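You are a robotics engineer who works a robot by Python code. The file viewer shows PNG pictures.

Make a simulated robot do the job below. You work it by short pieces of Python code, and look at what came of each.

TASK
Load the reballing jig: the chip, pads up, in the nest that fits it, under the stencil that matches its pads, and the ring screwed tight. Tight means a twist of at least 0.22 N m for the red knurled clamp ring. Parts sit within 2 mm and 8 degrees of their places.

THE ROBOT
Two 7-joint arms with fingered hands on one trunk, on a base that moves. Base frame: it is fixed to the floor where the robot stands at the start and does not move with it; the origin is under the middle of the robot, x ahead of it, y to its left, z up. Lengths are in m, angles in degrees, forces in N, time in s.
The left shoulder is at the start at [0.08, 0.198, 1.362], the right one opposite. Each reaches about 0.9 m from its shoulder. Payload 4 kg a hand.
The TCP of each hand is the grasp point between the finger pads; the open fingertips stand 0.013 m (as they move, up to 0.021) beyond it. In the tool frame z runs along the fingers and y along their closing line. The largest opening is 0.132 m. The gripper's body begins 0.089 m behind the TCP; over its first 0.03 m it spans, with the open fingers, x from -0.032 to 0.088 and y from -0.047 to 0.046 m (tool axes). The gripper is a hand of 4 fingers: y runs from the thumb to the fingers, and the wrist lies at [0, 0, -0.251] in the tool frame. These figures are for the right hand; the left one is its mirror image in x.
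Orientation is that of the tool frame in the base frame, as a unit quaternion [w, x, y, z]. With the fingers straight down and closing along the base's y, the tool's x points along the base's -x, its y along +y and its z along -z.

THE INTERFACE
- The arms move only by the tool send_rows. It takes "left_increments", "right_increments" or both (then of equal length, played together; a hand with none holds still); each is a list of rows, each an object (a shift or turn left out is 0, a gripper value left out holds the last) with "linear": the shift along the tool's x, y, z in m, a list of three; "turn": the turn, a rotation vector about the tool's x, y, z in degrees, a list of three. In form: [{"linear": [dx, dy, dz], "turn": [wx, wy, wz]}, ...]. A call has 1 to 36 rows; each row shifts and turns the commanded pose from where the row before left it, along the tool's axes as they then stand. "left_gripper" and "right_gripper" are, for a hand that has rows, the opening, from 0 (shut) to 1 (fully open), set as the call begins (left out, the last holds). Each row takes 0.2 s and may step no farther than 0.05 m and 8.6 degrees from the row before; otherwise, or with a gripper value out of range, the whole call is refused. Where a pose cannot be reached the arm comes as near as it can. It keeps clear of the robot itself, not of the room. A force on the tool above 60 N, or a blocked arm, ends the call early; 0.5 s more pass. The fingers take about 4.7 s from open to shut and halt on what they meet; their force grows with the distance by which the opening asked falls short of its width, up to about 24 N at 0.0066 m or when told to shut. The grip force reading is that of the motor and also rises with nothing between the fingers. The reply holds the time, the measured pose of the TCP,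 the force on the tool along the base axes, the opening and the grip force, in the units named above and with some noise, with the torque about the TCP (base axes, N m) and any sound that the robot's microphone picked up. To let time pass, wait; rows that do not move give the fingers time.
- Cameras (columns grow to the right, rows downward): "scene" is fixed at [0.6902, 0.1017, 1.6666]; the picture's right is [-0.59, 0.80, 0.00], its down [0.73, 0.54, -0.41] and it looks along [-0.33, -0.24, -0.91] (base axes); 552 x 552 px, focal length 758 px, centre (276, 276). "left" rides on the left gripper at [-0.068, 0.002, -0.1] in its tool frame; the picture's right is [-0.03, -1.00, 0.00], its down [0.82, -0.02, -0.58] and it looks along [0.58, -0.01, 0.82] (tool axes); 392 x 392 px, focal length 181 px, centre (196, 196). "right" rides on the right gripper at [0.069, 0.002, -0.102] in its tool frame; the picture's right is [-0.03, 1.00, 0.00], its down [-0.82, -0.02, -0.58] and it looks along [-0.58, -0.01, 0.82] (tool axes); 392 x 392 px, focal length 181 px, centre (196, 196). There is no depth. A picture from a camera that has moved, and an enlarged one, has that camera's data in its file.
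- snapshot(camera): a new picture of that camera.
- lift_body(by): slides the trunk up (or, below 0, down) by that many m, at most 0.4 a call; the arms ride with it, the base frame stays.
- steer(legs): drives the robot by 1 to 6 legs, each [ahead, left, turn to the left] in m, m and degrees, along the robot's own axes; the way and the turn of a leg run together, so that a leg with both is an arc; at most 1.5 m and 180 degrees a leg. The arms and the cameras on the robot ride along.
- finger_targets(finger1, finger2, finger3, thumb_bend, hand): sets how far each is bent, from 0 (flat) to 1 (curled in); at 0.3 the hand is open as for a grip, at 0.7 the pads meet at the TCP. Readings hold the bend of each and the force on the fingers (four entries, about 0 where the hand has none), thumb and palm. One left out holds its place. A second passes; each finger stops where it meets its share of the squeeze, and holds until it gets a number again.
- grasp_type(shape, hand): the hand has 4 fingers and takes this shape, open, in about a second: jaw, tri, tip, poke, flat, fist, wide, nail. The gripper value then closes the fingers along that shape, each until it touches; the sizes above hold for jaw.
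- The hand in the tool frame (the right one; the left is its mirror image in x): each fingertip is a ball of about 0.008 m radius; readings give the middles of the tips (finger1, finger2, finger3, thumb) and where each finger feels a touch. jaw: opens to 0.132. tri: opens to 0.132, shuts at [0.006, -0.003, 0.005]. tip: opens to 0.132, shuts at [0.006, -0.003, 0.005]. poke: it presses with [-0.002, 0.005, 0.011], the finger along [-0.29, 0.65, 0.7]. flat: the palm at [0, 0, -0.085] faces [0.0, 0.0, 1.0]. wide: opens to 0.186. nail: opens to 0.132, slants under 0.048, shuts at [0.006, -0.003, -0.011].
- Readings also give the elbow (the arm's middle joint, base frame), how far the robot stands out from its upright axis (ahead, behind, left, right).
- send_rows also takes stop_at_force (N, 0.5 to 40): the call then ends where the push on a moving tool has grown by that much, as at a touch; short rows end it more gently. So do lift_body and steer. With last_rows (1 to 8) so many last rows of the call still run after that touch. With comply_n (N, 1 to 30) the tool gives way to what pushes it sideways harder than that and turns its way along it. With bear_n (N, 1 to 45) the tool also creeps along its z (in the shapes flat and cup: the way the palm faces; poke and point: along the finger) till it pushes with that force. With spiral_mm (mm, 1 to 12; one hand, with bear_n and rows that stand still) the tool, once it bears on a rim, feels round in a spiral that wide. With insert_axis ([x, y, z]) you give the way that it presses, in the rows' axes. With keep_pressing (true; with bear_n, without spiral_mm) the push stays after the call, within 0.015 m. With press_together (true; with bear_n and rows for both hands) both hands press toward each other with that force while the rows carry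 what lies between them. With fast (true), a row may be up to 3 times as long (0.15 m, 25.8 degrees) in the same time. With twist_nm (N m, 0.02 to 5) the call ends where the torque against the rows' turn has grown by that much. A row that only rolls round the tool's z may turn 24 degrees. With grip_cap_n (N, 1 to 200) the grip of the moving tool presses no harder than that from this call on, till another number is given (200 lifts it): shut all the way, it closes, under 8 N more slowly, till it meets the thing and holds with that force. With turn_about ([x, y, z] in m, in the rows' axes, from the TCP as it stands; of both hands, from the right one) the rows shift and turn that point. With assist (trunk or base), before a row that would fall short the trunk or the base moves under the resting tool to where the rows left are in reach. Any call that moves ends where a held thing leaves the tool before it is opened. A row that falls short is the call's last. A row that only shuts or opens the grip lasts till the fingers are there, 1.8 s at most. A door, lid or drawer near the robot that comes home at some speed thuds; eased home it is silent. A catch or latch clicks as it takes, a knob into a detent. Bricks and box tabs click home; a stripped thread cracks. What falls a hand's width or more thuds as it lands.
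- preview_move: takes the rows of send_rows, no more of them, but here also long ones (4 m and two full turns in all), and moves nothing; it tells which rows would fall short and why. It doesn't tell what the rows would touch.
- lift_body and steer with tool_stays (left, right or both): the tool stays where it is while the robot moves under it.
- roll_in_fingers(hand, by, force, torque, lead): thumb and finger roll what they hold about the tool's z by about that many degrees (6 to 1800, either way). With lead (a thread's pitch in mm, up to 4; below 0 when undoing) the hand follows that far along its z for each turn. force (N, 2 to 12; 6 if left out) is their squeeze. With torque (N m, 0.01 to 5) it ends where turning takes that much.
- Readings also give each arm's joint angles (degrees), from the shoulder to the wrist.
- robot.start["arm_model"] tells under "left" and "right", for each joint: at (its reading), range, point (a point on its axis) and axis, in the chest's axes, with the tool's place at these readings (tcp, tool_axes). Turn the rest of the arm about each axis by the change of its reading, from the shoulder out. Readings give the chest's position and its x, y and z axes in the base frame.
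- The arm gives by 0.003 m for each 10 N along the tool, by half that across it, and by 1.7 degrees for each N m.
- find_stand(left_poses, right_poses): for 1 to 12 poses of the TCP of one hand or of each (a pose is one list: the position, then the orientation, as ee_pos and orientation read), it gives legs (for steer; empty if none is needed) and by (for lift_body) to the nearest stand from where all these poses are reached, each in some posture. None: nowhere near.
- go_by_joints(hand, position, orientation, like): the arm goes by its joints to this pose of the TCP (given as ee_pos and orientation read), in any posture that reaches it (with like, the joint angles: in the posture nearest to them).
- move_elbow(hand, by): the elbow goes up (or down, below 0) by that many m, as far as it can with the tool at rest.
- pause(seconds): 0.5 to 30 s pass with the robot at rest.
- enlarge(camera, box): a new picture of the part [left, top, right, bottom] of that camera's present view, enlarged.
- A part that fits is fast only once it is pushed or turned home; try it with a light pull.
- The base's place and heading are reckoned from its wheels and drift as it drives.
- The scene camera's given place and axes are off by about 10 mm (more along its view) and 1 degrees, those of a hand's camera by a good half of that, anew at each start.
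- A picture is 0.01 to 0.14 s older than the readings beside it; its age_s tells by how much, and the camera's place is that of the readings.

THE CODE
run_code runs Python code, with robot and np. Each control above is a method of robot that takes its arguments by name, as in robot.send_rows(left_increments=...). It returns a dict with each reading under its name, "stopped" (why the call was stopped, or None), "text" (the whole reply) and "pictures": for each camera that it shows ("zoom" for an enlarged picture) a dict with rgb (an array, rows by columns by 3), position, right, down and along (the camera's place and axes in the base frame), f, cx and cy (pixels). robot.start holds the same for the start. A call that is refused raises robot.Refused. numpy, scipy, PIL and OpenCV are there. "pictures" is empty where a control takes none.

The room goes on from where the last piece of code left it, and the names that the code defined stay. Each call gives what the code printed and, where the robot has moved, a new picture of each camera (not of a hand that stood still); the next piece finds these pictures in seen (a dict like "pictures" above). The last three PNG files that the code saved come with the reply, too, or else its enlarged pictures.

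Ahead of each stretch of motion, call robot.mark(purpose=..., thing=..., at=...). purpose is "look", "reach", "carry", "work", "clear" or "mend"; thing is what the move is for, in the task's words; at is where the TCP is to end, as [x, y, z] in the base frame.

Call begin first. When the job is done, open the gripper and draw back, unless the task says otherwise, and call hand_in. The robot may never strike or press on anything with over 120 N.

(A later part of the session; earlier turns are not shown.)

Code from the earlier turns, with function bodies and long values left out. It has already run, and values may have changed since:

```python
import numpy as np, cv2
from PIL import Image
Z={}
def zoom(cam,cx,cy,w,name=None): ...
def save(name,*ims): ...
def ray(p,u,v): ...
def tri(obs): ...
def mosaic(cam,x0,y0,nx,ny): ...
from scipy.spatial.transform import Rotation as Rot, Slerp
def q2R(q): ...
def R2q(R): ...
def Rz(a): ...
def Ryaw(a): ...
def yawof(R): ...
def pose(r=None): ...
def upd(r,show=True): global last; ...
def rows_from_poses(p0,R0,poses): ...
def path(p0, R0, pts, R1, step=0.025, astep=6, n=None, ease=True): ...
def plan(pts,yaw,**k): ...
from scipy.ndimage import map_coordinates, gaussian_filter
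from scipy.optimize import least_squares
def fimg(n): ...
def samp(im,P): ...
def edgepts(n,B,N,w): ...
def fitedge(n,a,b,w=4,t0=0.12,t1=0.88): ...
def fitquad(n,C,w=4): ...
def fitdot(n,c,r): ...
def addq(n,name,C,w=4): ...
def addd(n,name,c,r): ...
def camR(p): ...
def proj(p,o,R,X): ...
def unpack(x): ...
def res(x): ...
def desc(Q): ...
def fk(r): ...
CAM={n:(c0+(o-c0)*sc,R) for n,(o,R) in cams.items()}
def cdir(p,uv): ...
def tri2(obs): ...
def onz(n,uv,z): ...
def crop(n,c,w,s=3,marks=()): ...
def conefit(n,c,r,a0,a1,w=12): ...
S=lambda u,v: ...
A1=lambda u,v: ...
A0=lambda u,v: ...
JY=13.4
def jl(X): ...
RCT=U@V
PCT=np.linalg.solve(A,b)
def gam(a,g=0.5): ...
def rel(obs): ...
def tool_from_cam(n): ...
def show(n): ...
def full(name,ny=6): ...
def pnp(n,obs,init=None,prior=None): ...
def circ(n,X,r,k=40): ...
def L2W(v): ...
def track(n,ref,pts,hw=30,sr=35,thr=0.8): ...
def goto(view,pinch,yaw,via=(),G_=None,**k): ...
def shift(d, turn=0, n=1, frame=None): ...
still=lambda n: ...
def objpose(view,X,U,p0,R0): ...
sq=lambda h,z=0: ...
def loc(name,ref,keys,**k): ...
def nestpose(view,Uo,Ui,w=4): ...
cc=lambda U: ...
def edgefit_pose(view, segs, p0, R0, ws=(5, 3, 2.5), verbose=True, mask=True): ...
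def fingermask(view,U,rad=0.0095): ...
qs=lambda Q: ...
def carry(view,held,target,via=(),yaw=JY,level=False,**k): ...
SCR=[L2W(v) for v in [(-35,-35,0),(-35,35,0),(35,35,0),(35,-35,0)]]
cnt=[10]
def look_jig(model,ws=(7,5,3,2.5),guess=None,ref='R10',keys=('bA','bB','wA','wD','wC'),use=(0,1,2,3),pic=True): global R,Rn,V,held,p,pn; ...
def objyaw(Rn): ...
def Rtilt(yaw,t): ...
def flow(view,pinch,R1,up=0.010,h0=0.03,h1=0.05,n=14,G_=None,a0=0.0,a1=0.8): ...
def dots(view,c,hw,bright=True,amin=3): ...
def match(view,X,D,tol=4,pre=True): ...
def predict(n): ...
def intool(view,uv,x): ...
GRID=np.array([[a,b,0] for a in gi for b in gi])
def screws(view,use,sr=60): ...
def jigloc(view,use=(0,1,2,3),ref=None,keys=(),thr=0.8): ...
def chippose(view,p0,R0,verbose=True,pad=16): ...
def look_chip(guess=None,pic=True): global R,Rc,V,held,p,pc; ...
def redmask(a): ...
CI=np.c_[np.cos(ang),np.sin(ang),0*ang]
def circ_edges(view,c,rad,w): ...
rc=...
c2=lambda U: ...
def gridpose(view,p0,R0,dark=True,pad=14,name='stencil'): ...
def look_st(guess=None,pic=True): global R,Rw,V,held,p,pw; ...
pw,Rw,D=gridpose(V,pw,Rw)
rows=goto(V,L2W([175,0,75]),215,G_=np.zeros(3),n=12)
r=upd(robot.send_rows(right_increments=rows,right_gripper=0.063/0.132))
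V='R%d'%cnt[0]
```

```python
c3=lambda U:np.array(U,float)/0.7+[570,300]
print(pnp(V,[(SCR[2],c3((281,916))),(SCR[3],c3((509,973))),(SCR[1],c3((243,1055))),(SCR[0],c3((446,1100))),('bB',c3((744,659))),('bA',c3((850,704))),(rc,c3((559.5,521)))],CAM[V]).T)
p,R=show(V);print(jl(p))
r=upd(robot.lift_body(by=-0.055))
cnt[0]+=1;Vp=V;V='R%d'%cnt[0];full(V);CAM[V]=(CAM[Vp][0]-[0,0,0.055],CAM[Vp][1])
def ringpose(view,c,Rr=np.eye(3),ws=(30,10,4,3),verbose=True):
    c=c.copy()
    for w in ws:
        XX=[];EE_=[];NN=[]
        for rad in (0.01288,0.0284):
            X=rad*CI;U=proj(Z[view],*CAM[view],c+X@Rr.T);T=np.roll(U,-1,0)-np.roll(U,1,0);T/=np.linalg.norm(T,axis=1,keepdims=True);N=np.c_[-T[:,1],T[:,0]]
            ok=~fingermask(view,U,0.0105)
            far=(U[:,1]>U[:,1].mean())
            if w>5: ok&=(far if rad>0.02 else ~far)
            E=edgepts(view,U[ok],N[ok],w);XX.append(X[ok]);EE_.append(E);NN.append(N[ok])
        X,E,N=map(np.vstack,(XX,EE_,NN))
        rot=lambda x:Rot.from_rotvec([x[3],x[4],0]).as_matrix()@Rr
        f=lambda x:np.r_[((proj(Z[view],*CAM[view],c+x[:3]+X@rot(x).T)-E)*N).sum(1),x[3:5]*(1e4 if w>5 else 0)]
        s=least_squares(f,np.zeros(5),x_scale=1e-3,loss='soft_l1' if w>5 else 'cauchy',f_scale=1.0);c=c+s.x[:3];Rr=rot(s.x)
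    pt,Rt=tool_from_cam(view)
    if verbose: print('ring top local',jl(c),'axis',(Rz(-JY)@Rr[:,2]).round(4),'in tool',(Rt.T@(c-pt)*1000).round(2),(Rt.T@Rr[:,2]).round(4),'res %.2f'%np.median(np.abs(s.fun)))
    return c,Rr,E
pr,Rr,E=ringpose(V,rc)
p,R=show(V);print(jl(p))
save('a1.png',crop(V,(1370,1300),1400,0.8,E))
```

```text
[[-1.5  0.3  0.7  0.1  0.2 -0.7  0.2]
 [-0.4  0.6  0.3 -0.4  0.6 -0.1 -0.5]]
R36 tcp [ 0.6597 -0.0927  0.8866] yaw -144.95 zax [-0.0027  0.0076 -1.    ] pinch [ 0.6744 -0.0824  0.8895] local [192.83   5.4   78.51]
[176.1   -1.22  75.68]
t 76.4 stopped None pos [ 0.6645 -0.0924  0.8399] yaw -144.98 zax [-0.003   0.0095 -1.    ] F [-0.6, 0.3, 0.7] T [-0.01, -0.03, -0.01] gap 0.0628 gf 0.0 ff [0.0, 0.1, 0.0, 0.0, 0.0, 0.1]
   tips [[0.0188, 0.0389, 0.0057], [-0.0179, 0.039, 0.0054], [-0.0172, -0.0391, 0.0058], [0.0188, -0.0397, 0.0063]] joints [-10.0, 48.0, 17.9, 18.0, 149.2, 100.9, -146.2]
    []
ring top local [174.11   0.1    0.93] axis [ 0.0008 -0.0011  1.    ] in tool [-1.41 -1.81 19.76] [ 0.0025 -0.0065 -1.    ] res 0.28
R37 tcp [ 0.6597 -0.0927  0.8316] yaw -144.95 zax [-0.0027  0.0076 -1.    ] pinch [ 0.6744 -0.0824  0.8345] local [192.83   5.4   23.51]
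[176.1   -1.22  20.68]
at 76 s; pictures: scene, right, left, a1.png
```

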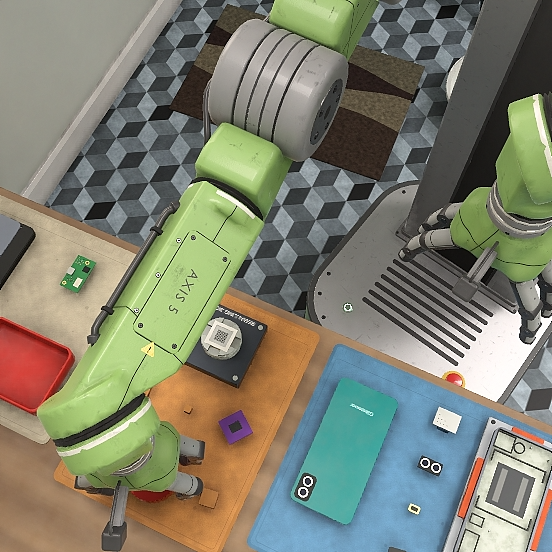

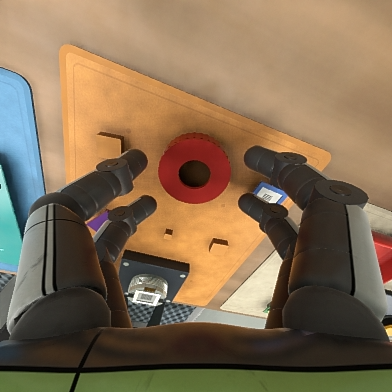

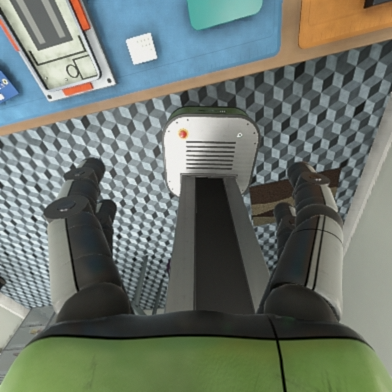

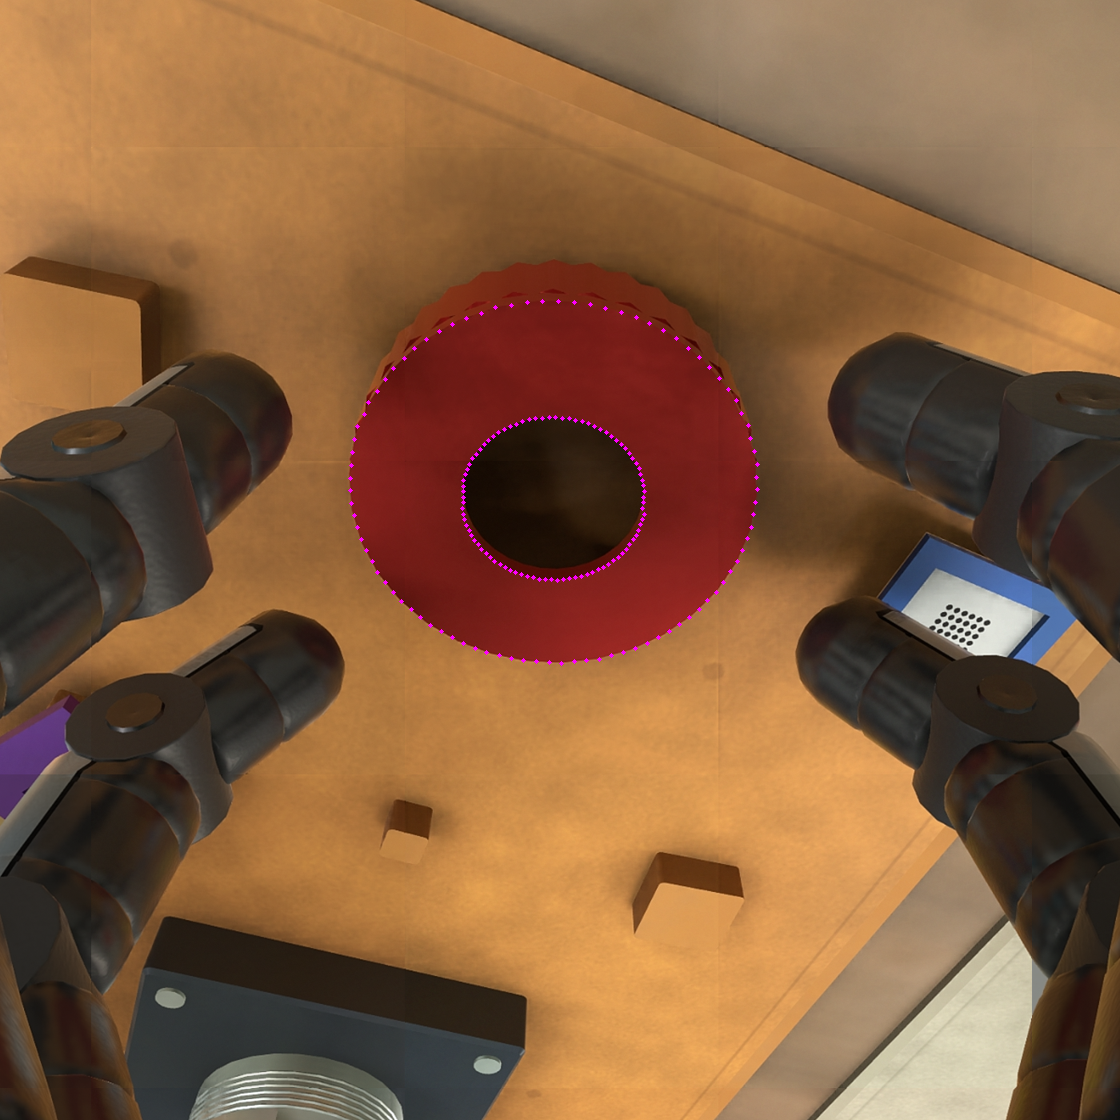

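```python
rows=goto(V,pr+[0,0,-0.0003],215,G_=np.zeros(3),n=4)
r=upd(robot.send_rows(right_increments=rows,right_gripper=0.058/0.132,stop_at_force=4))
assert r['stopped'] is None
r=upd(robot.send_rows(right_increments=still(4),right_gripper=0,grip_cap_n=12))
cnt[0]+=1;Vp=V;V='R%d'%cnt[0];full(V);CAM[V]=(pr+[0,0,-0.0003]+Ryaw(215)@PCT,Ryaw(215)@RCT)
pr,Rr,E=ringpose(V,pr)
save('a1.png',crop(V,(1370,1300),1400,0.8,E))
```

```text
t 78.3 stopped None pos [ 0.6617 -0.0918  0.8189] yaw -144.98 zax [-0.0006  0.0019 -1.    ] F [0.1, 0.1, -0.9] T [0.02, -0.03, -0.01] gap 0.0569 gf 0.1 ff [0.0, 0.1, 0.0, 0.1, 0.0, 0.1]
   tips [[0.0183, 0.037, 0.0055], [-0.0188, 0.0373, 0.0052], [-0.018, -0.0368, 0.0052], [0.0181, -0.0366, 0.0058]] joints [-10.3, 48.9, 14.2, 18.3, 150.4, 97.3, -144.3]
    ["right joints allow a turn about the tool's z of: [320.0, -30.0]"]
t 80.1 stopped None pos [ 0.6614 -0.0919  0.8185] yaw -144.98 zax [-0.0006  0.0019 -1.    ] F [0.3, 0.2, -0.5] T [0.0, 0.03, -0.02] gap 0.0395 gf 12.0 ff [10.8, 10.4, 9.2, 0.0, 10.9, 0.1]
   tips [[0.0182, 0.0298, 0.0053], [-0.0186, 0.0291, 0.0049], [-0.0183, -0.0269, 0.005], [0.018, -0.0267, 0.0054]] joints [-10.3, 48.9, 14.1, 18.3, 150.4, 97.3, -144.2]
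    ['right_mean force: [0.06, 0.03, 0.27]', 'right_touch: [[0.0155, 0.025, 0.0049], [-0.0141, 0.0241, 0.0049], [-0.0154, -0.022, 0.0042], [0.0157, -0.0218, 0.0053]]', "right joints allow a turn about the tool's z of: [320.0, -30.0]"]
ring top local [175.42  -0.83   1.67] axis [ 0.0089 -0.0019  1.    ] in tool [ 0.88  1.34 -1.04] [ 0.0075  0.0051 -1.    ] res 0.23
at 80 s; pictures: scene, right, a1.png
```

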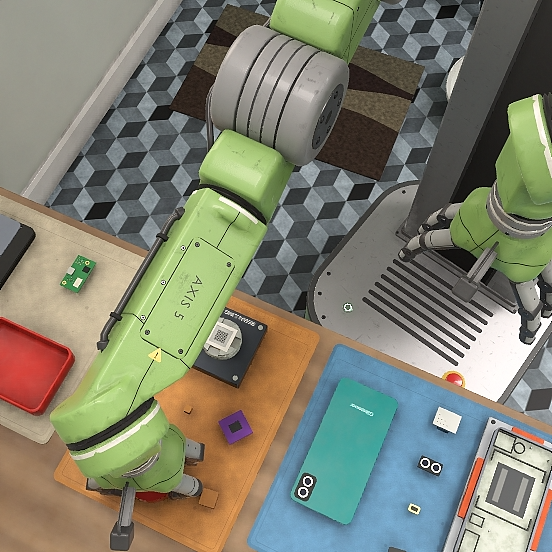

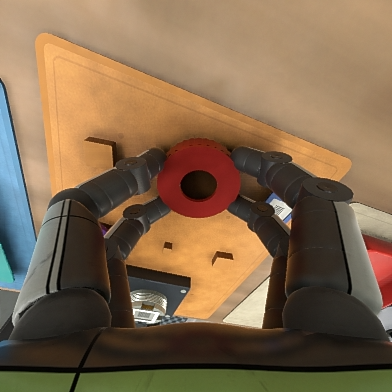

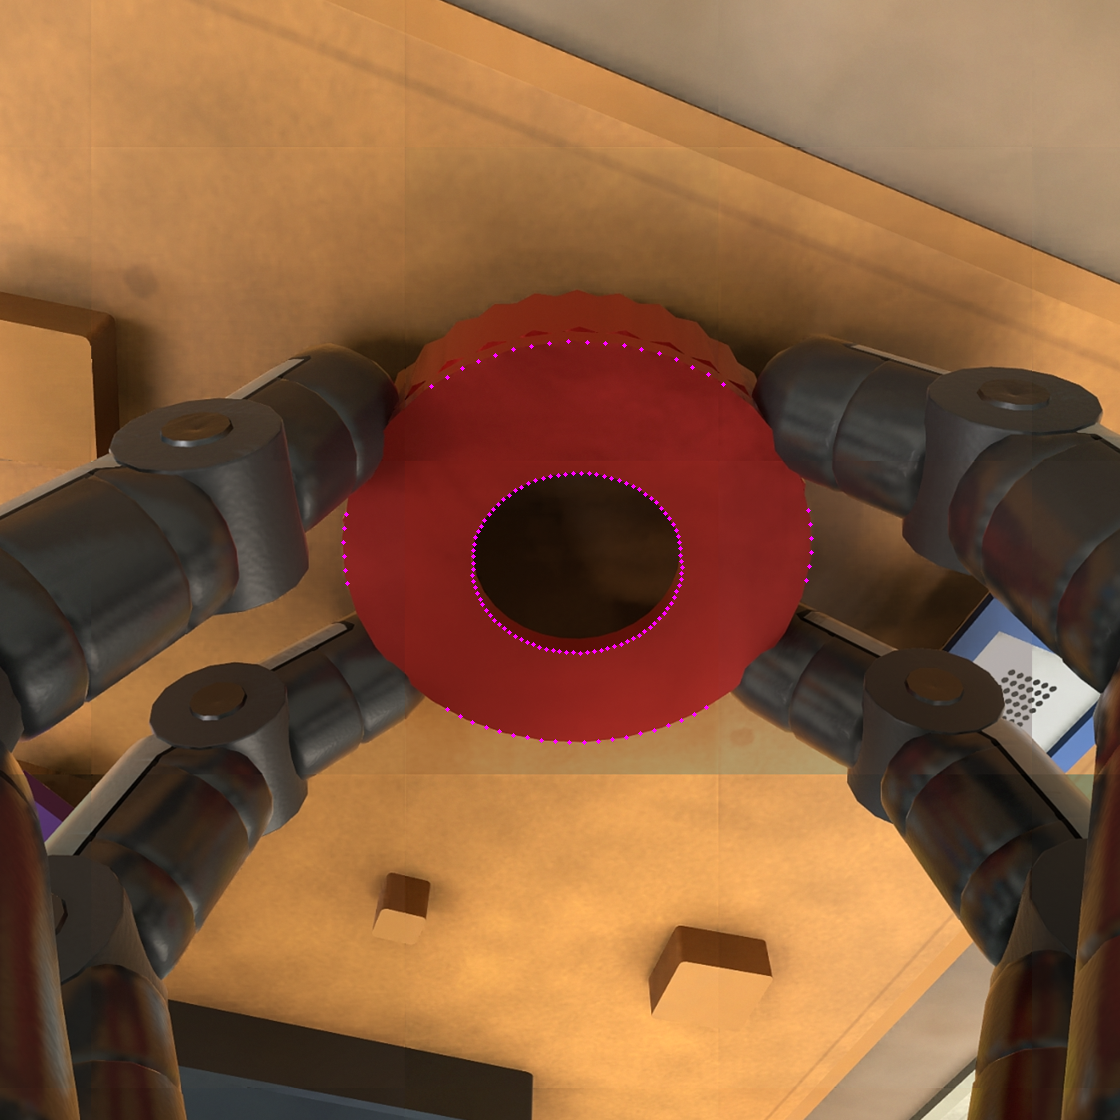

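```python
p,R=tool_from_cam(V);held=(R.T@(pr-p),R.T@Rr)
R1=Ryaw(215);tg=L2W([0,0,39])-R1@held[0]
ps=[(p+[0,0,0.006],R)]+path(p+[0,0,0.006],R,[p+[0,0,0.06],tg+[0.02,0.005,0.025],tg],R1,n=11)
for x,Rr_ in ps: print(jl(x+Rr_@held[0])-[0,0,16])
rows=rows_from_poses(p,R,ps);pv=robot.preview_move(right_increments=rows)['text'];print(pv)
assert pv.startswith('every')
robot.mark(purpose='carry',thing='red knurled clamp ring',at=[0.492,-0.131,0.842])
r=upd(robot.send_rows(right_increments=rows+still(3)))
cnt[0]+=1;V='R%d'%cnt[0];full(V);CAM[V]=(tg+R1@PCT,R1@RCT)
save('a1.png',crop(V,(1370,1100),1600,0.75,proj(Z[V],*CAM[V],np.array(SCR))))
```

```text
[175.42  -0.83  -8.33]
[173.59  -0.81   1.41]
[165.1   -0.76  13.36]
[149.65  -0.66  23.48]
[129.75  -0.53  30.75]
[107.43  -0.4   35.44]
[84.21 -0.26 37.86]
[61.39 -0.14 38.25]
[40.24 -0.05 36.78]
[21.99  0.01 33.58]
[ 8.03  0.03 28.79]
[ 0.  0. 23.]
every row is in reach
right fingertips at the last pose, as now bent (base frame): [[0.523, -0.146, 0.851], [0.493, -0.166, 0.851], [0.461, -0.12, 0.85], [0.492, -0.1, 0.851]]
t 84.2 stopped None pos [ 0.4906 -0.1327  0.8549] yaw -144.98 zax [ 0.  0. -1.] F [-0.2, -0.5, 0.4] T [-0.01, 0.01, 0.03] gap 0.0389 gf 12.0 ff [11.5, 10.4, 10.1, 0.0, 11.1, 0.0]
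   tips [[0.0182, 0.0298, 0.0053], [-0.0186, 0.0291, 0.0049], [-0.0183, -0.0269, 0.005], [0.018, -0.0267, 0.0054]] joints [-9.1, -17.1, 71.8, 47.2, 134.8, 127.2, -161.1]
    ['right_mean force: [0.12, 0.09, -0.42]', 'right_touch: [[0.0153, 0.0248, 0.0052], [-0.0155, 0.0243, 0.005], [-0.0165, -0.0217, 0.0046], [0.016, -0.0216, 0.0045]]', "right joints allow a turn about the tool's z of: [360.0, -10.0]"]
at 84 s; pictures: scene, right, a1.png
```

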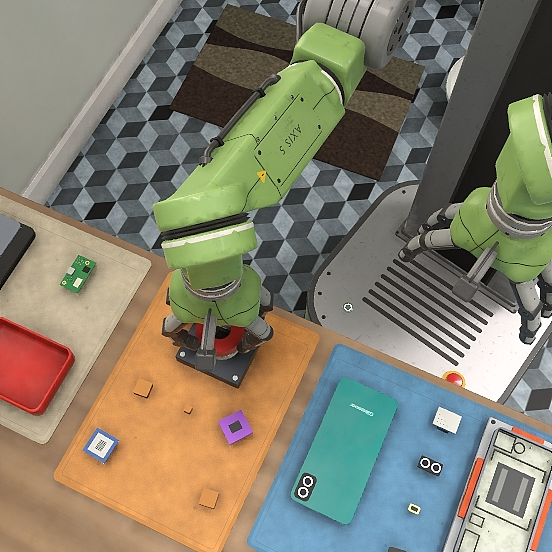

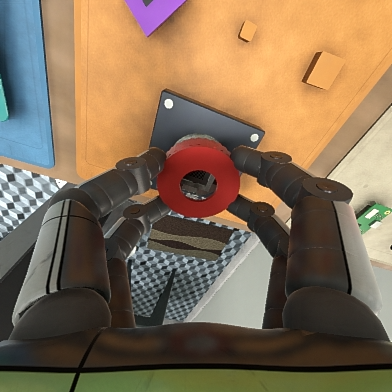

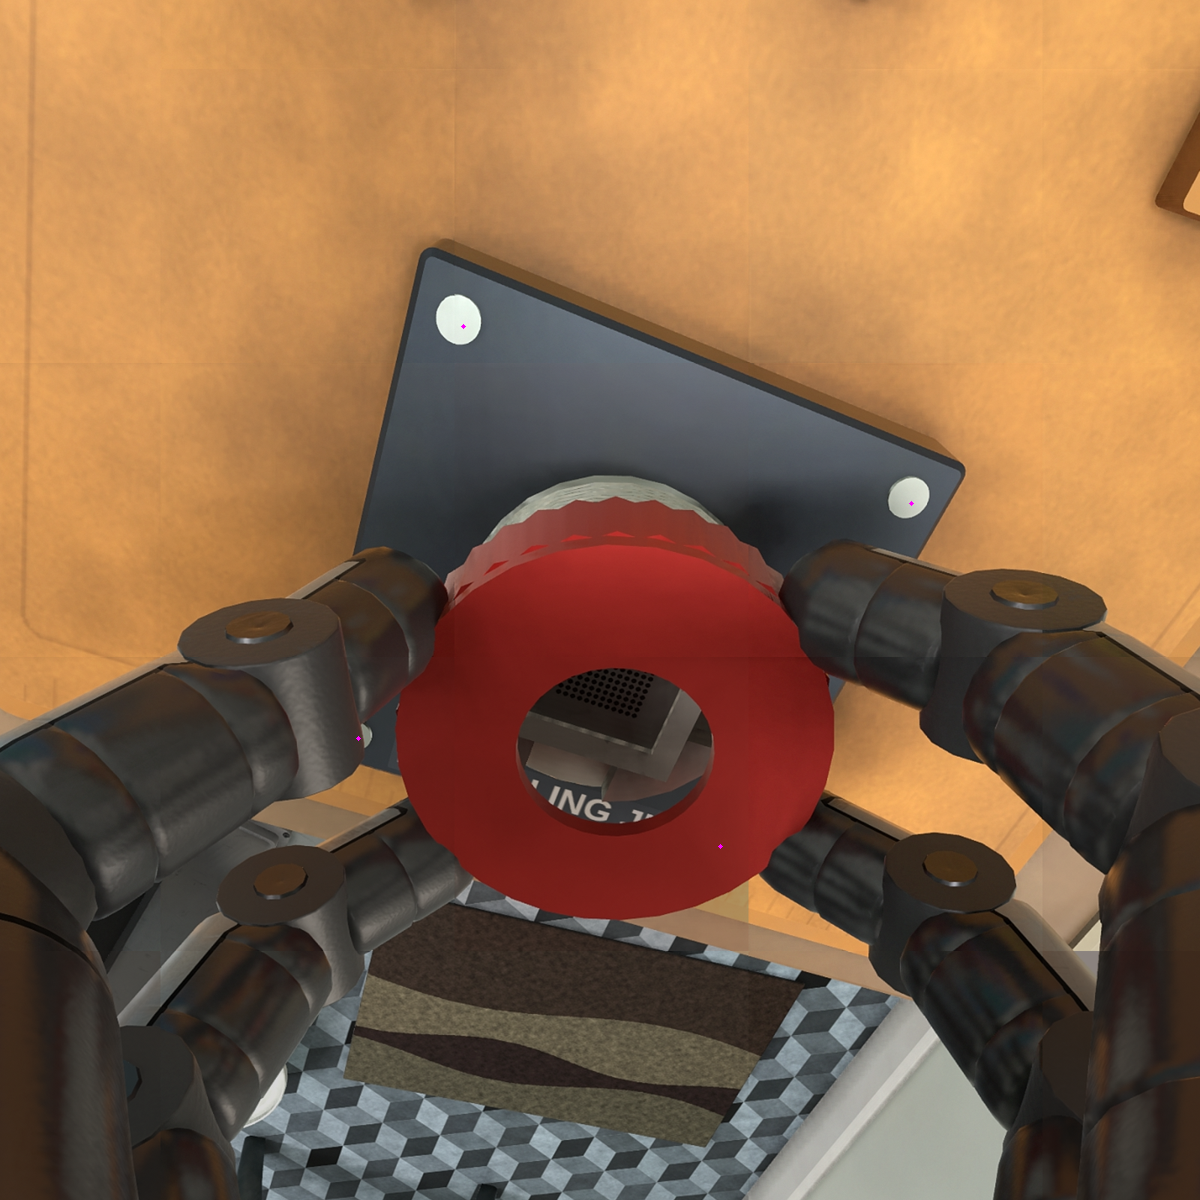

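```python
RK=[L2W([65.24,57.41,-3.65]),L2W([80.6,-51.2,-5.7]),L2W([81.5,-69,-5.7]),L2W([86,0,-6.9]),L2W([-10.4,-10.4,17.3]),L2W([-35,-5,-0.7]),L2W([41,41,-1]),L2W([41,-41,-1])]
p,R=jigloc(V,(2,3),'R35',RK,thr=0.7)
pr,Rr,E=ringpose(V,p+R@held[0],R@held[1],ws=(10,4,3))
Z['S39']=mosaic('scene',176,294,1,1); CAM['S39']=CAM['S0']
save('a1.png',crop('S39',(276,276),500,2,np.vstack([proj(Z['S39'],*CAM['S39'],pr+0.0284*CI@Rr.T),proj(Z['S39'],*CAM['S39'],np.array(SCR))])))
print(robot.preview_move(right_increments=[{'linear':[0,0,0.012]}]+[{'turn':[0,0,20]}]*17)['text'])
```

```text
[[-0.1 -0.7 -0.8  0.5 -0.4  3.4 -0.7 -0.6  1.   0.4]
 [-0.9 -0.7  0.5 -0.3 -0.5  3.3  5.5 -0.1  0.  -0.8]]
R39 tcp [ 0.4861 -0.1327  0.8487] yaw -145.00 zax [ 0.0032  0.001  -1.    ] pinch [ 0.5008 -0.1224  0.8516] local [14.69  6.68 40.62]
ring top local [-0.76 -0.78 38.75] axis [ 0.0007 -0.0009  1.    ] in tool [ 0.88  1.25 -0.98] [ 0.0035  0.0021 -1.    ] res 0.29
every row is in reach
right fingertips at the last pose, as now bent (base frame): [[0.526, -0.134, 0.839], [0.504, -0.163, 0.839], [0.458, -0.131, 0.838], [0.481, -0.101, 0.838]]
at 84 s; pictures: scene, a1.png
```

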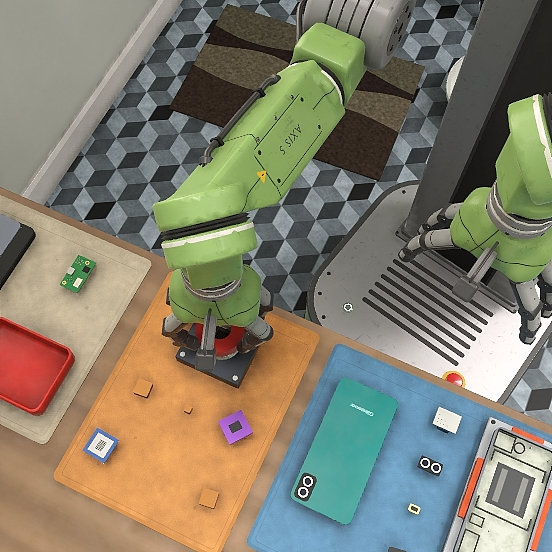

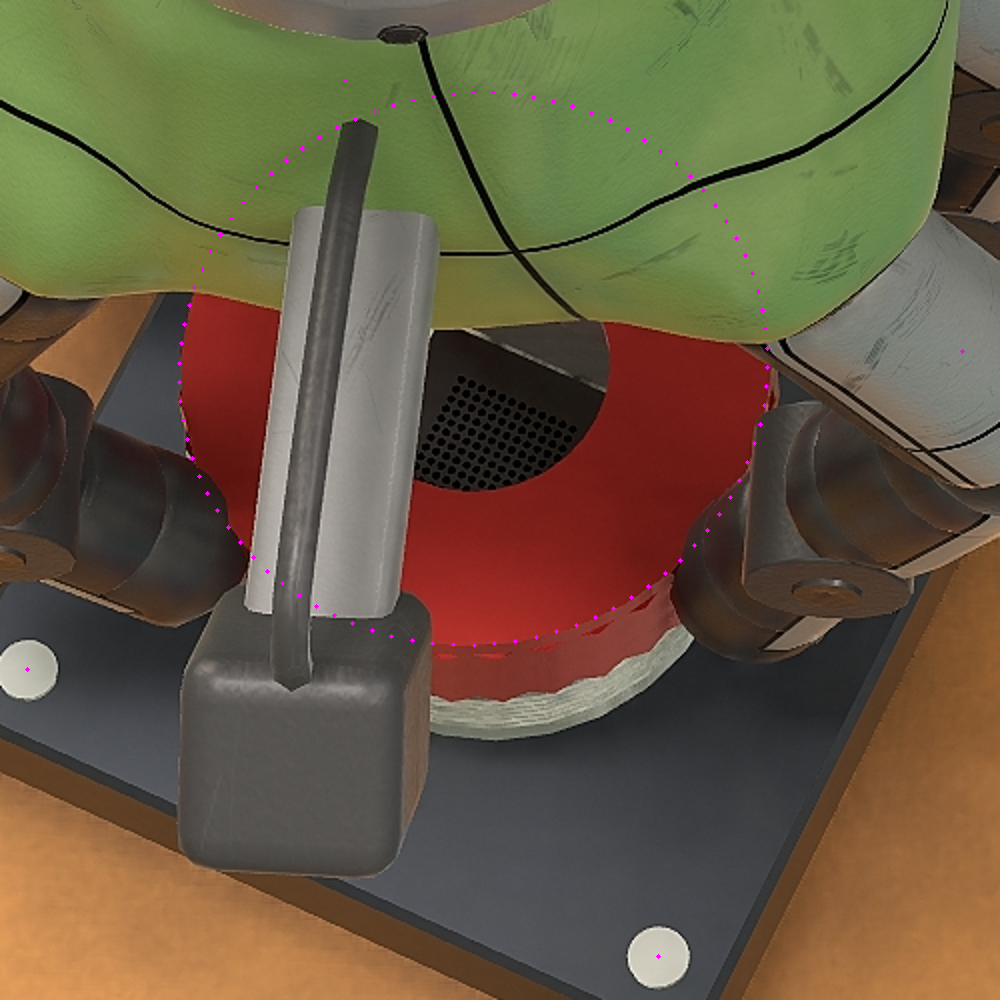

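```python
held=(R.T@(pr-p),R.T@Rr)
def look_ring(ref='R39',keys=None,use=(2,3),pic=True):
    global V,p,R,pr,Rr,held
    Vp=V;cnt[0]+=1;V='R%d'%cnt[0];full(V,5)
    pa,Ra=pose(Z[Vp]['read']);pb,Rb=pose(Z[V]['read']);pt=tool_from_cam(Vp)[0]+pb-pa
    CAM[V]=(pt+Rb@PCT,Rb@RCT)
    p,R=jigloc(V,use,ref,RK[:4]+RK[6:] if keys is None else keys,thr=0.75)
    pr,Rr,E=ringpose(V,p+R@held[0],R@held[1],ws=(14,8,4,3));held=(R.T@(pr-p),R.T@Rr)
    if pic: save('a1.png',crop(V,(1370,1100),1100,0.9,E))
r=upd(robot.send_rows(right_increments=shift([0.7,0.7,-3.5])+shift([0,0,-12],n=8),stop_at_force=4))
look_ring()
```

```text
t 86.9 stopped stopped in row 9 (right hand): the force on the tool changed by as much as was asked; the commanded pose now lies on the row's line, as far along as the tool got pos [ 0.492  -0.1315  0.841 ] yaw -144.98 zax [-0.0006  0.0019 -1.    ] F [1.4, 0.0, -1.2] T [0.0, -0.05, 0.0] gap 0.04 gf 12.2 ff [12.6, 10.6, 11.1, 0.1, 10.6, 0.1]
   tips [[0.0174, 0.0291, 0.0044], [-0.0186, 0.0291, 0.0049], [-0.0183, -0.0269, 0.005], [0.0188, -0.0274, 0.0058]] joints [-9.2, -16.5, 69.3, 47.5, 136.4, 124.7, -159.5]
    ['right_touch: [[0.0155, 0.0247, 0.0051], [-0.0151, 0.0238, 0.0048], [-0.0162, -0.0222, 0.0047], [0.0161, -0.0221, 0.0046]]', "right joints allow a turn about the tool's z of: [350.0, -20.0]", "stopped in row 9 (right hand): the force on the tool changed by as much as was asked; the commanded pose now lies on the row's line, as far along as the tool got"]
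[[-0.1 -0.4 -0.1 -0.4  0.2  0.5 -0.3  0.5]
 [-0.6 -0.3  0.  -0.2  0.   0.4  0.4  0. ]]
R40 tcp [ 0.4868 -0.1319  0.8347] yaw -144.98 zax [ 0.0072  0.0001 -1.    ] pinch [ 0.5016 -0.1215  0.8376] local [15.58  7.35 26.62]
ring top local [-0.02  0.05 25.02] axis [-0.0063  0.0009  1.    ] in tool [ 0.81  1.03 -1.3 ] [ 0.0004  0.0009 -1.    ] res 0.31
at 87 s; pictures: scene, right, a1.png
```

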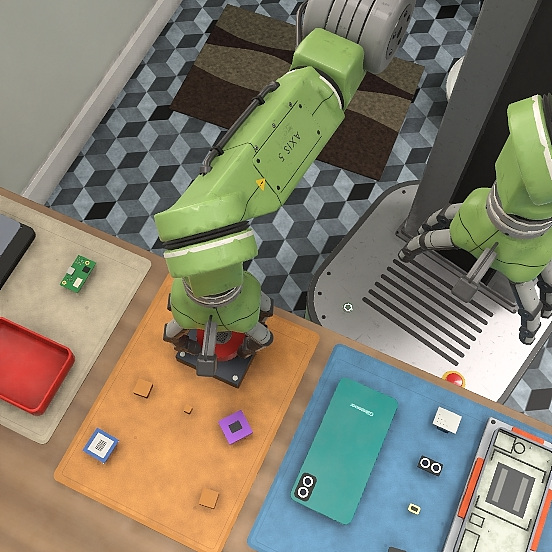

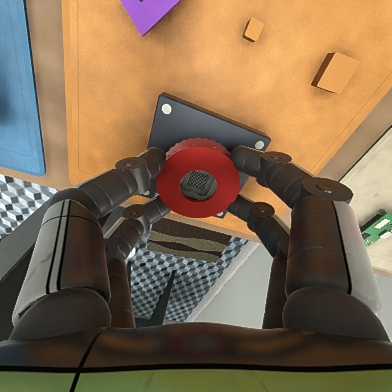

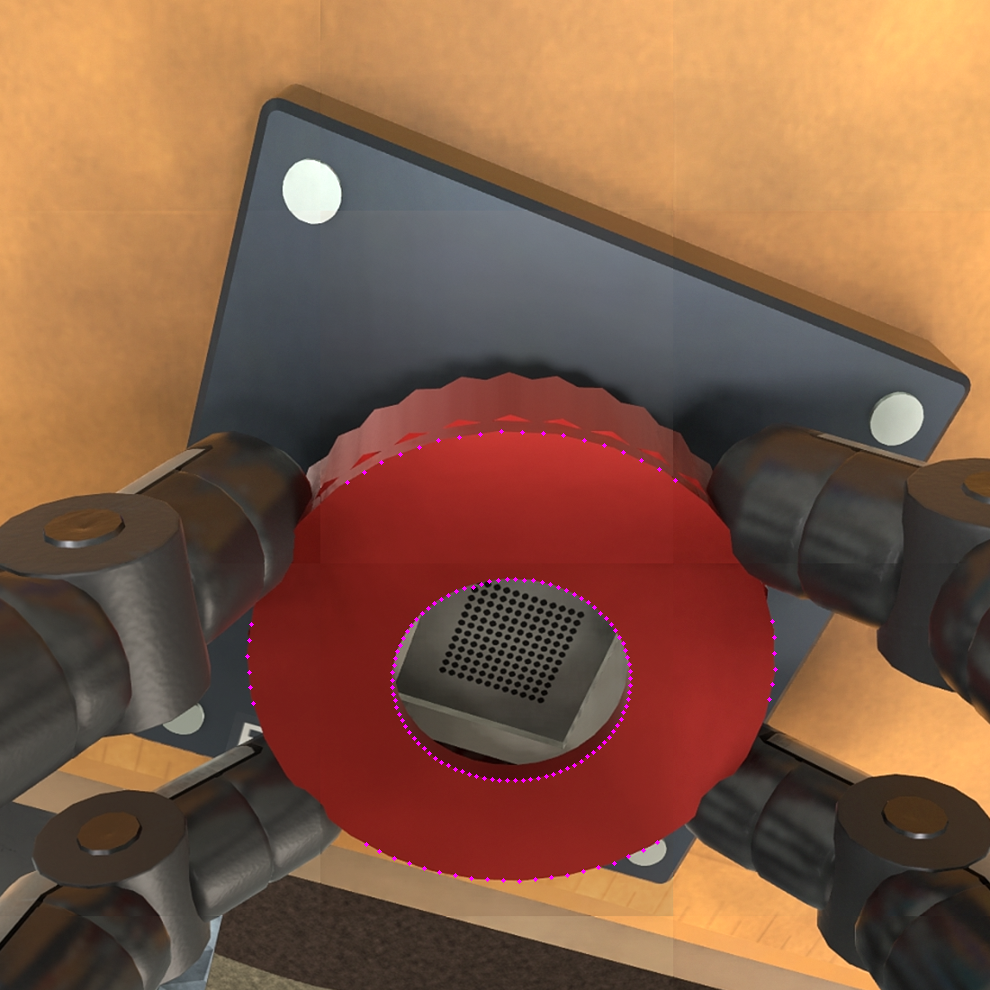

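```python
robot.mark(purpose='work',thing='red knurled clamp ring',at=[0.492,-0.131,0.839])
ax=[float(held[0][0]),float(held[0][1]),0.005]
rows=[{'turn':[0,0,a]} for a in [8,16]+[22]*13+[14,6]]
r=upd(robot.send_rows(right_increments=rows,turn_about=ax,bear_n=3,twist_nm=0.15))
cnt[0]+=1;Vp=V;V='R%d'%cnt[0];full(V,5)
pb,Rb=pose();CAM[V]=(L2W([0,0,23.7])-Rb@held[0]+Rb@PCT,Rb@RCT)
save('a1.png',crop(V,(1370,1100),1100,0.9,proj(Z[V],*CAM[V],np.array(SCR))))
```

```text
t 90.8 stopped None pos [ 0.491  -0.1314  0.8405] yaw -115.48 zax [-0.0028  0.0006 -1.    ] F [-1.3, -2.0, 1.3] T [0.0, 0.02, 0.01] gap 0.0394 gf 12.3 ff [11.6, 12.0, 12.3, 0.0, 12.7, 0.0]
   tips [[0.0174, 0.0291, 0.0044], [-0.0176, 0.0286, 0.0052], [-0.0183, -0.0269, 0.005], [0.0185, -0.0266, 0.0048]] joints [-9.1, 6.7, 17.9, 88.9, 118.1, 150.1, 152.6]
    ['right_touch: [[0.0161, 0.0243, 0.0055], [-0.0148, 0.0234, 0.0049], [-0.0159, -0.0224, 0.0053], [0.0146, -0.0231, 0.0057]]', "right joints allow a turn about the tool's z of: [20.0, -350.0]"]
at 91 s; pictures: scene, right, a1.png
```

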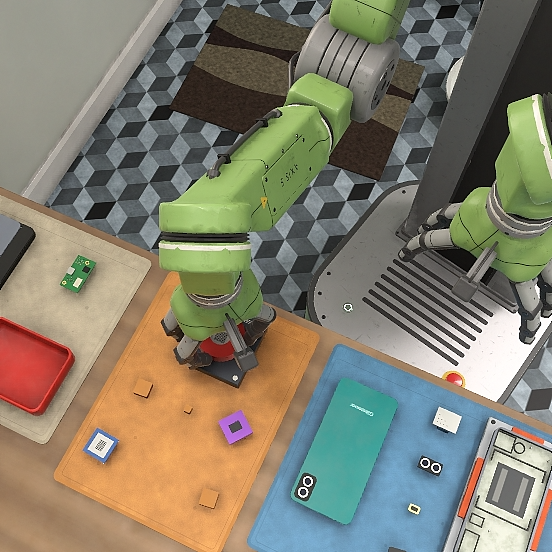

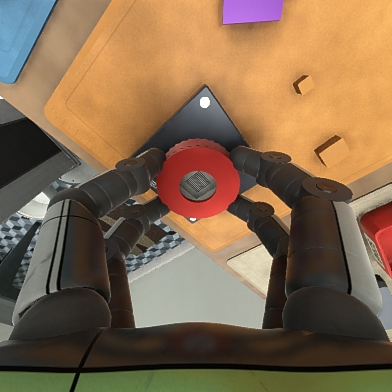

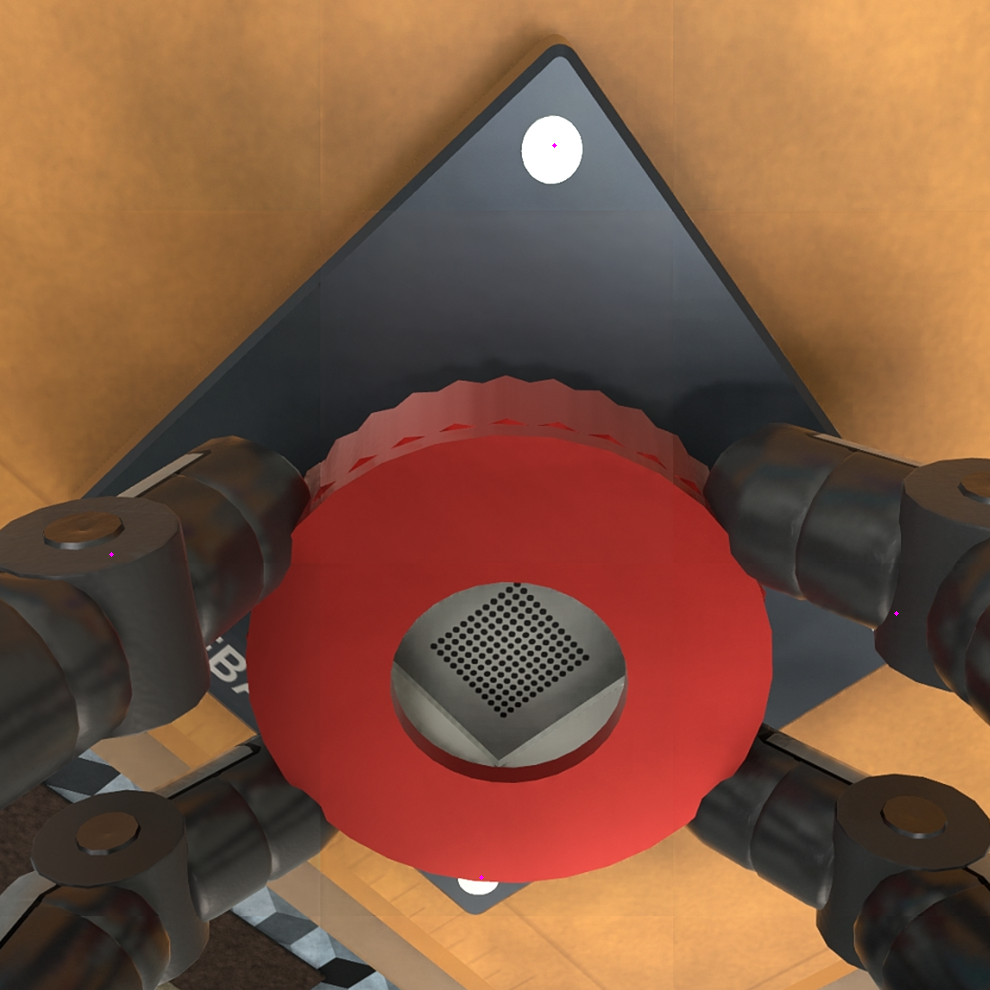

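```python
def loc_ring(ref,keys,use):
    global p,R,pr,Rr,held
    for it in range(2):
        ob=screws(V,use,25)+track(V,ref,keys,thr=0.75,sr=20)
        e=pnp(V,ob,CAM[V])
    print(e.T);p,R=show(V)
    pr,Rr,E=ringpose(V,p+R@held[0],R@held[1],ws=(14,8,4,3));held=(R.T@(pr-p),R.T@Rr)
RK2=[L2W([65.24,57.41,-3.65]),L2W([83.44,81.42,-3.65]),L2W([80.6,-51.2,-5.7]),L2W([81.5,-69,-5.7]),L2W([86,0,-6.9]),L2W([-10.4,-10.4,17.3]),L2W([41,41,-1]),L2W([-58,100,-14.8])]
loc_ring('R40',RK2,(2,))
```

```text
[[ 1.3 -1.6  2.1 -1.2 -0.6 -1.4  2.4  0.4]
 [-0.8 -0.9  0.5 -3.8  0.4  5.2  1.3 -0.2]]
R41 tcp [ 0.487  -0.1323  0.8331] yaw -115.33 zax [ 0.0058  0.0023 -1.    ] pinch [ 0.4946 -0.116   0.836 ] local [10.13 14.29 25.01]
ring top local [-0.21  0.12 23.47] axis [-0.0074 -0.0002  1.    ] in tool [ 0.48  0.8  -1.34] [-0.0001 -0.0014 -1.    ] res 0.27
at 91 s; pictures: none, as the robot has not moved
```

```python
def rewind(total=330):
    r=upd(robot.send_rows(right_increments=still(1),right_gripper=0.056/0.132),False)
    assert max(r['right_finger forces'])<0.6,r['right_finger forces']
    n=int(np.ceil((total-24)/24))
    return upd(robot.send_rows(right_increments=[{'turn':[0,0,-a]} for a in [12]+[(total-24)/n]*n+[12]],turn_about=ax))
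ax=[0.0006,0.0009,0.005]
r=rewind()
r=upd(robot.send_rows(right_increments=still(1),right_gripper=0,grip_cap_n=3.5))
if min(np.array(r['right_finger forces'])[[0,1,2,4]])>0.8:
    r=upd(robot.send_rows(right_increments=[{'turn':[0,0,a]} for a in [8,14]+[18]*16+[14,6]],turn_about=ax,bear_n=2,twist_nm=0.13))
cnt[0]+=1;Vp=V;V='R%d'%cnt[0];full(V,5)
pb,Rb=pose();CAM[V]=(L2W([0,0,22.1])-Rb@held[0]+Rb@PCT,Rb@RCT)
save('a1.png',crop(V,(1370,1100),1100,0.9,proj(Z[V],*CAM[V],np.array(SCR))))
try: loc_ring('R41',RK2,(2,))
except Exception as e: print(e)
```

```text
t 96.0 stopped None pos [ 0.4923 -0.1312  0.8411] yaw -144.62 zax [-0.0019 -0.0006 -1.    ] F [-0.7, -0.6, 0.1] T [-0.01, 0.01, -0.01] gap 0.0556 gf 0.1 ff [0.1, 0.1, 0.0, 0.1, 0.1, 0.0]
   tips [[0.0178, 0.036, 0.0046], [-0.0181, 0.0366, 0.005], [-0.0182, -0.0366, 0.005], [0.0188, -0.0355, 0.006]] joints [-9.3, -14.8, 65.4, 51.0, 134.9, 126.8, -161.1]
    ["right joints allow a turn about the tool's z of: [350.0, -20.0]"]
t 97.2 stopped None pos [ 0.4925 -0.1312  0.8408] yaw -144.98 zax [ 0.0025 -0.0013 -1.    ] F [-0.2, 0.7, -0.1] T [-0.01, 0.05, 0.04] gap 0.0407 gf 3.2 ff [3.2, 3.0, 2.9, 0.0, 4.0, 0.0]
   tips [[0.0181, 0.0298, 0.0055], [-0.0182, 0.0298, 0.0053], [-0.0185, -0.0285, 0.0047], [0.0188, -0.0272, 0.0049]] joints [-9.2, -14.8, 65.3, 51.0, 135.0, 126.8, -160.8]
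    ['right_mean force: [0.14, 0.25, 0.12]', 'right_touch: [[0.0164, 0.025, 0.0048], [-0.0144, 0.0259, 0.0048], [-0.0154, -0.0228, 0.0052], [0.0142, -0.0217, 0.0049]]', "right joints allow a turn about the tool's z of: [350.0, -20.0]"]
t 101.6 stopped None pos [ 0.4912 -0.1308  0.8378] yaw -114.91 zax [ 0.0011 -0.0017 -1.    ] F [-0.1, 0.4, 1.8] T [0.04, -0.03, 0.01] gap 0.0411 gf 3.7 ff [4.1, 3.2, 2.8, 0.0, 4.1, 0.0]
   tips [[0.0181, 0.0298, 0.0055], [-0.0182, 0.0298, 0.0053], [-0.0185, -0.0285, 0.0047], [0.0187, -0.0286, 0.005]] joints [-9.1, 8.0, 14.6, 91.1, 118.0, 150.2, 152.1]
    ['right_touch: [[0.0163, 0.024, 0.0051], [-0.0152, 0.0252, 0.0053], [-0.0157, -0.0231, 0.005], [0.0146, -0.0233, 0.0046]]', "right joints allow a turn about the tool's z of: [20.0, -340.0]"]
[[  1.2  -0.7   0.4   0.1   0.2  -1.1   0.   -0.1]
 [ -0.4   1.4  -0.7  -1.   -0.2   4.    0.8 -14.4]]
R42 tcp [ 0.4872 -0.1322  0.8323] yaw -114.50 zax [ 0.0021 -0.0011 -1.    ] pinch [ 0.4947 -0.1158  0.8351] local [10.2  14.49 24.1 ]
ring top local [ 0.01  0.27 22.87] axis [-0.0001  0.0003  1.    ] in tool [ 0.52  0.69 -1.57] [ 0.0001  0.0022 -1.    ] res 0.30
at 102 s; pictures: scene, a1.png
```

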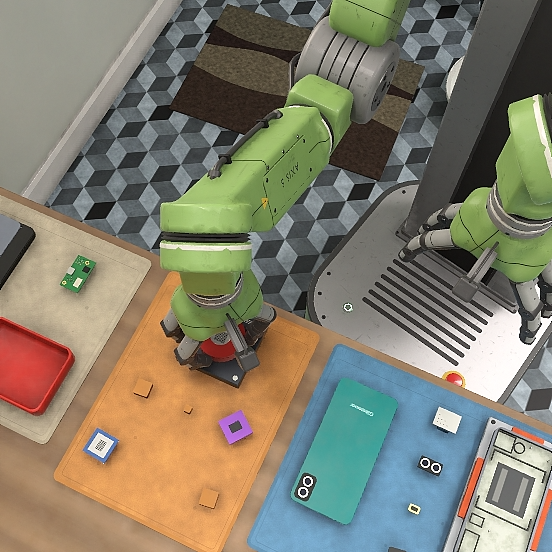

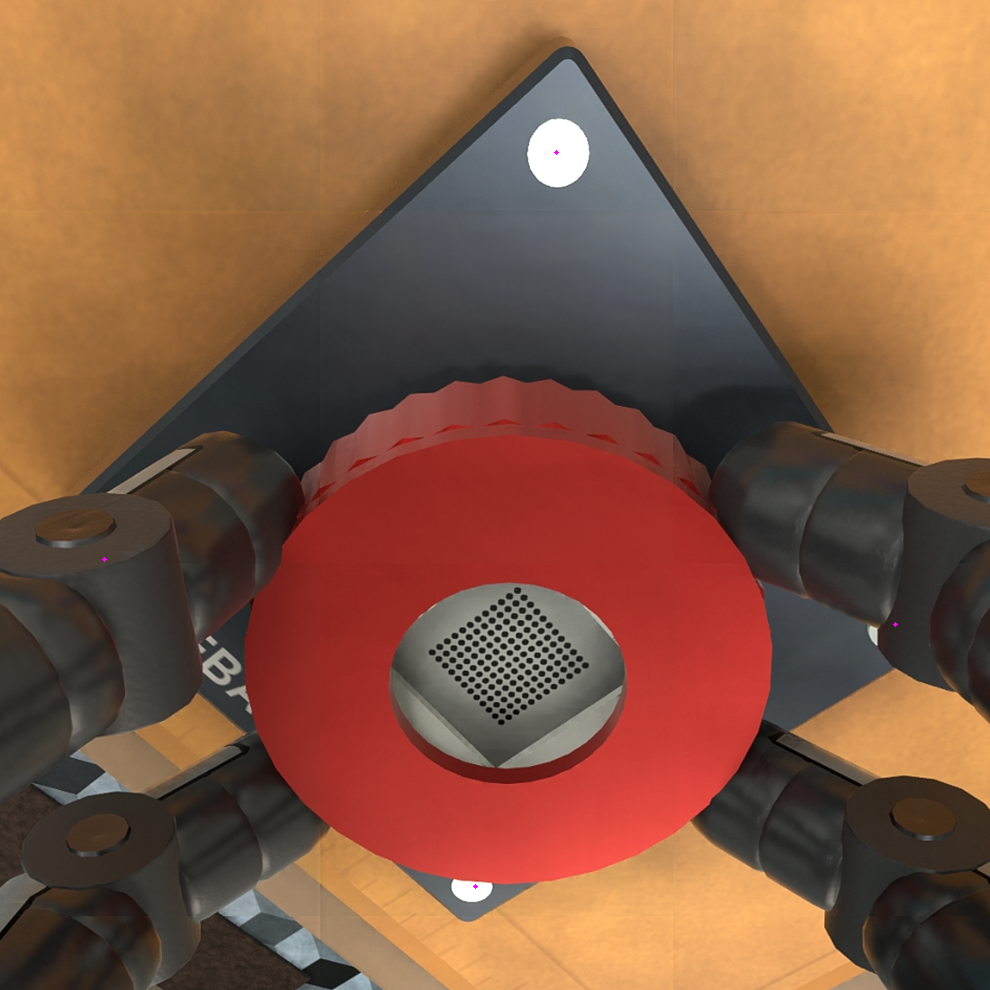

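```python
def ring_over_foil(view,hd):
    Rb=pose(Z[view]['read'])[1]; keep=CAM[view]; out=[]
    g=fimg(view).mean(2)
    for h in np.arange(3.5,11,0.05):
        best=1e9
        for dy in np.arange(-0.6,0.61,0.1):
            cam=(L2W([0,0,15.8+h])-Rb@(hd+[0,dy/1000,0])+Rb@PCT,Rb@RCT)
            U=proj(Z[view],*cam,L2W([0.12,0.05,15.8])+GRID@Rz(JY).T)
            best=min(best,map_coordinates(g,[U[:,1]-.5,U[:,0]-.5],order=1).mean())
        out.append((best,h))
    return 15.8+min(out)[1]
for v,hd in [('R40',[0.81,1.03,-1.3]),('R41',[0.48,0.8,-1.34]),('R42',[0.52,0.69,-1.57])]: print(v,ring_over_foil(v,np.array(hd)/1000))
u=proj(Z[V],*CAM[V],pr)
save('a1.png',crop(V,u,300,3.4,np.vstack([proj(Z[V],*CAM[V],pr+0.01288*CI[::3]-[0,0,t]) for t in (0,0.003)])))
```

```text
R40 24.799999999999983
R41 23.299999999999986
R42 21.949999999999992
at 102 s; pictures: a1.png
```

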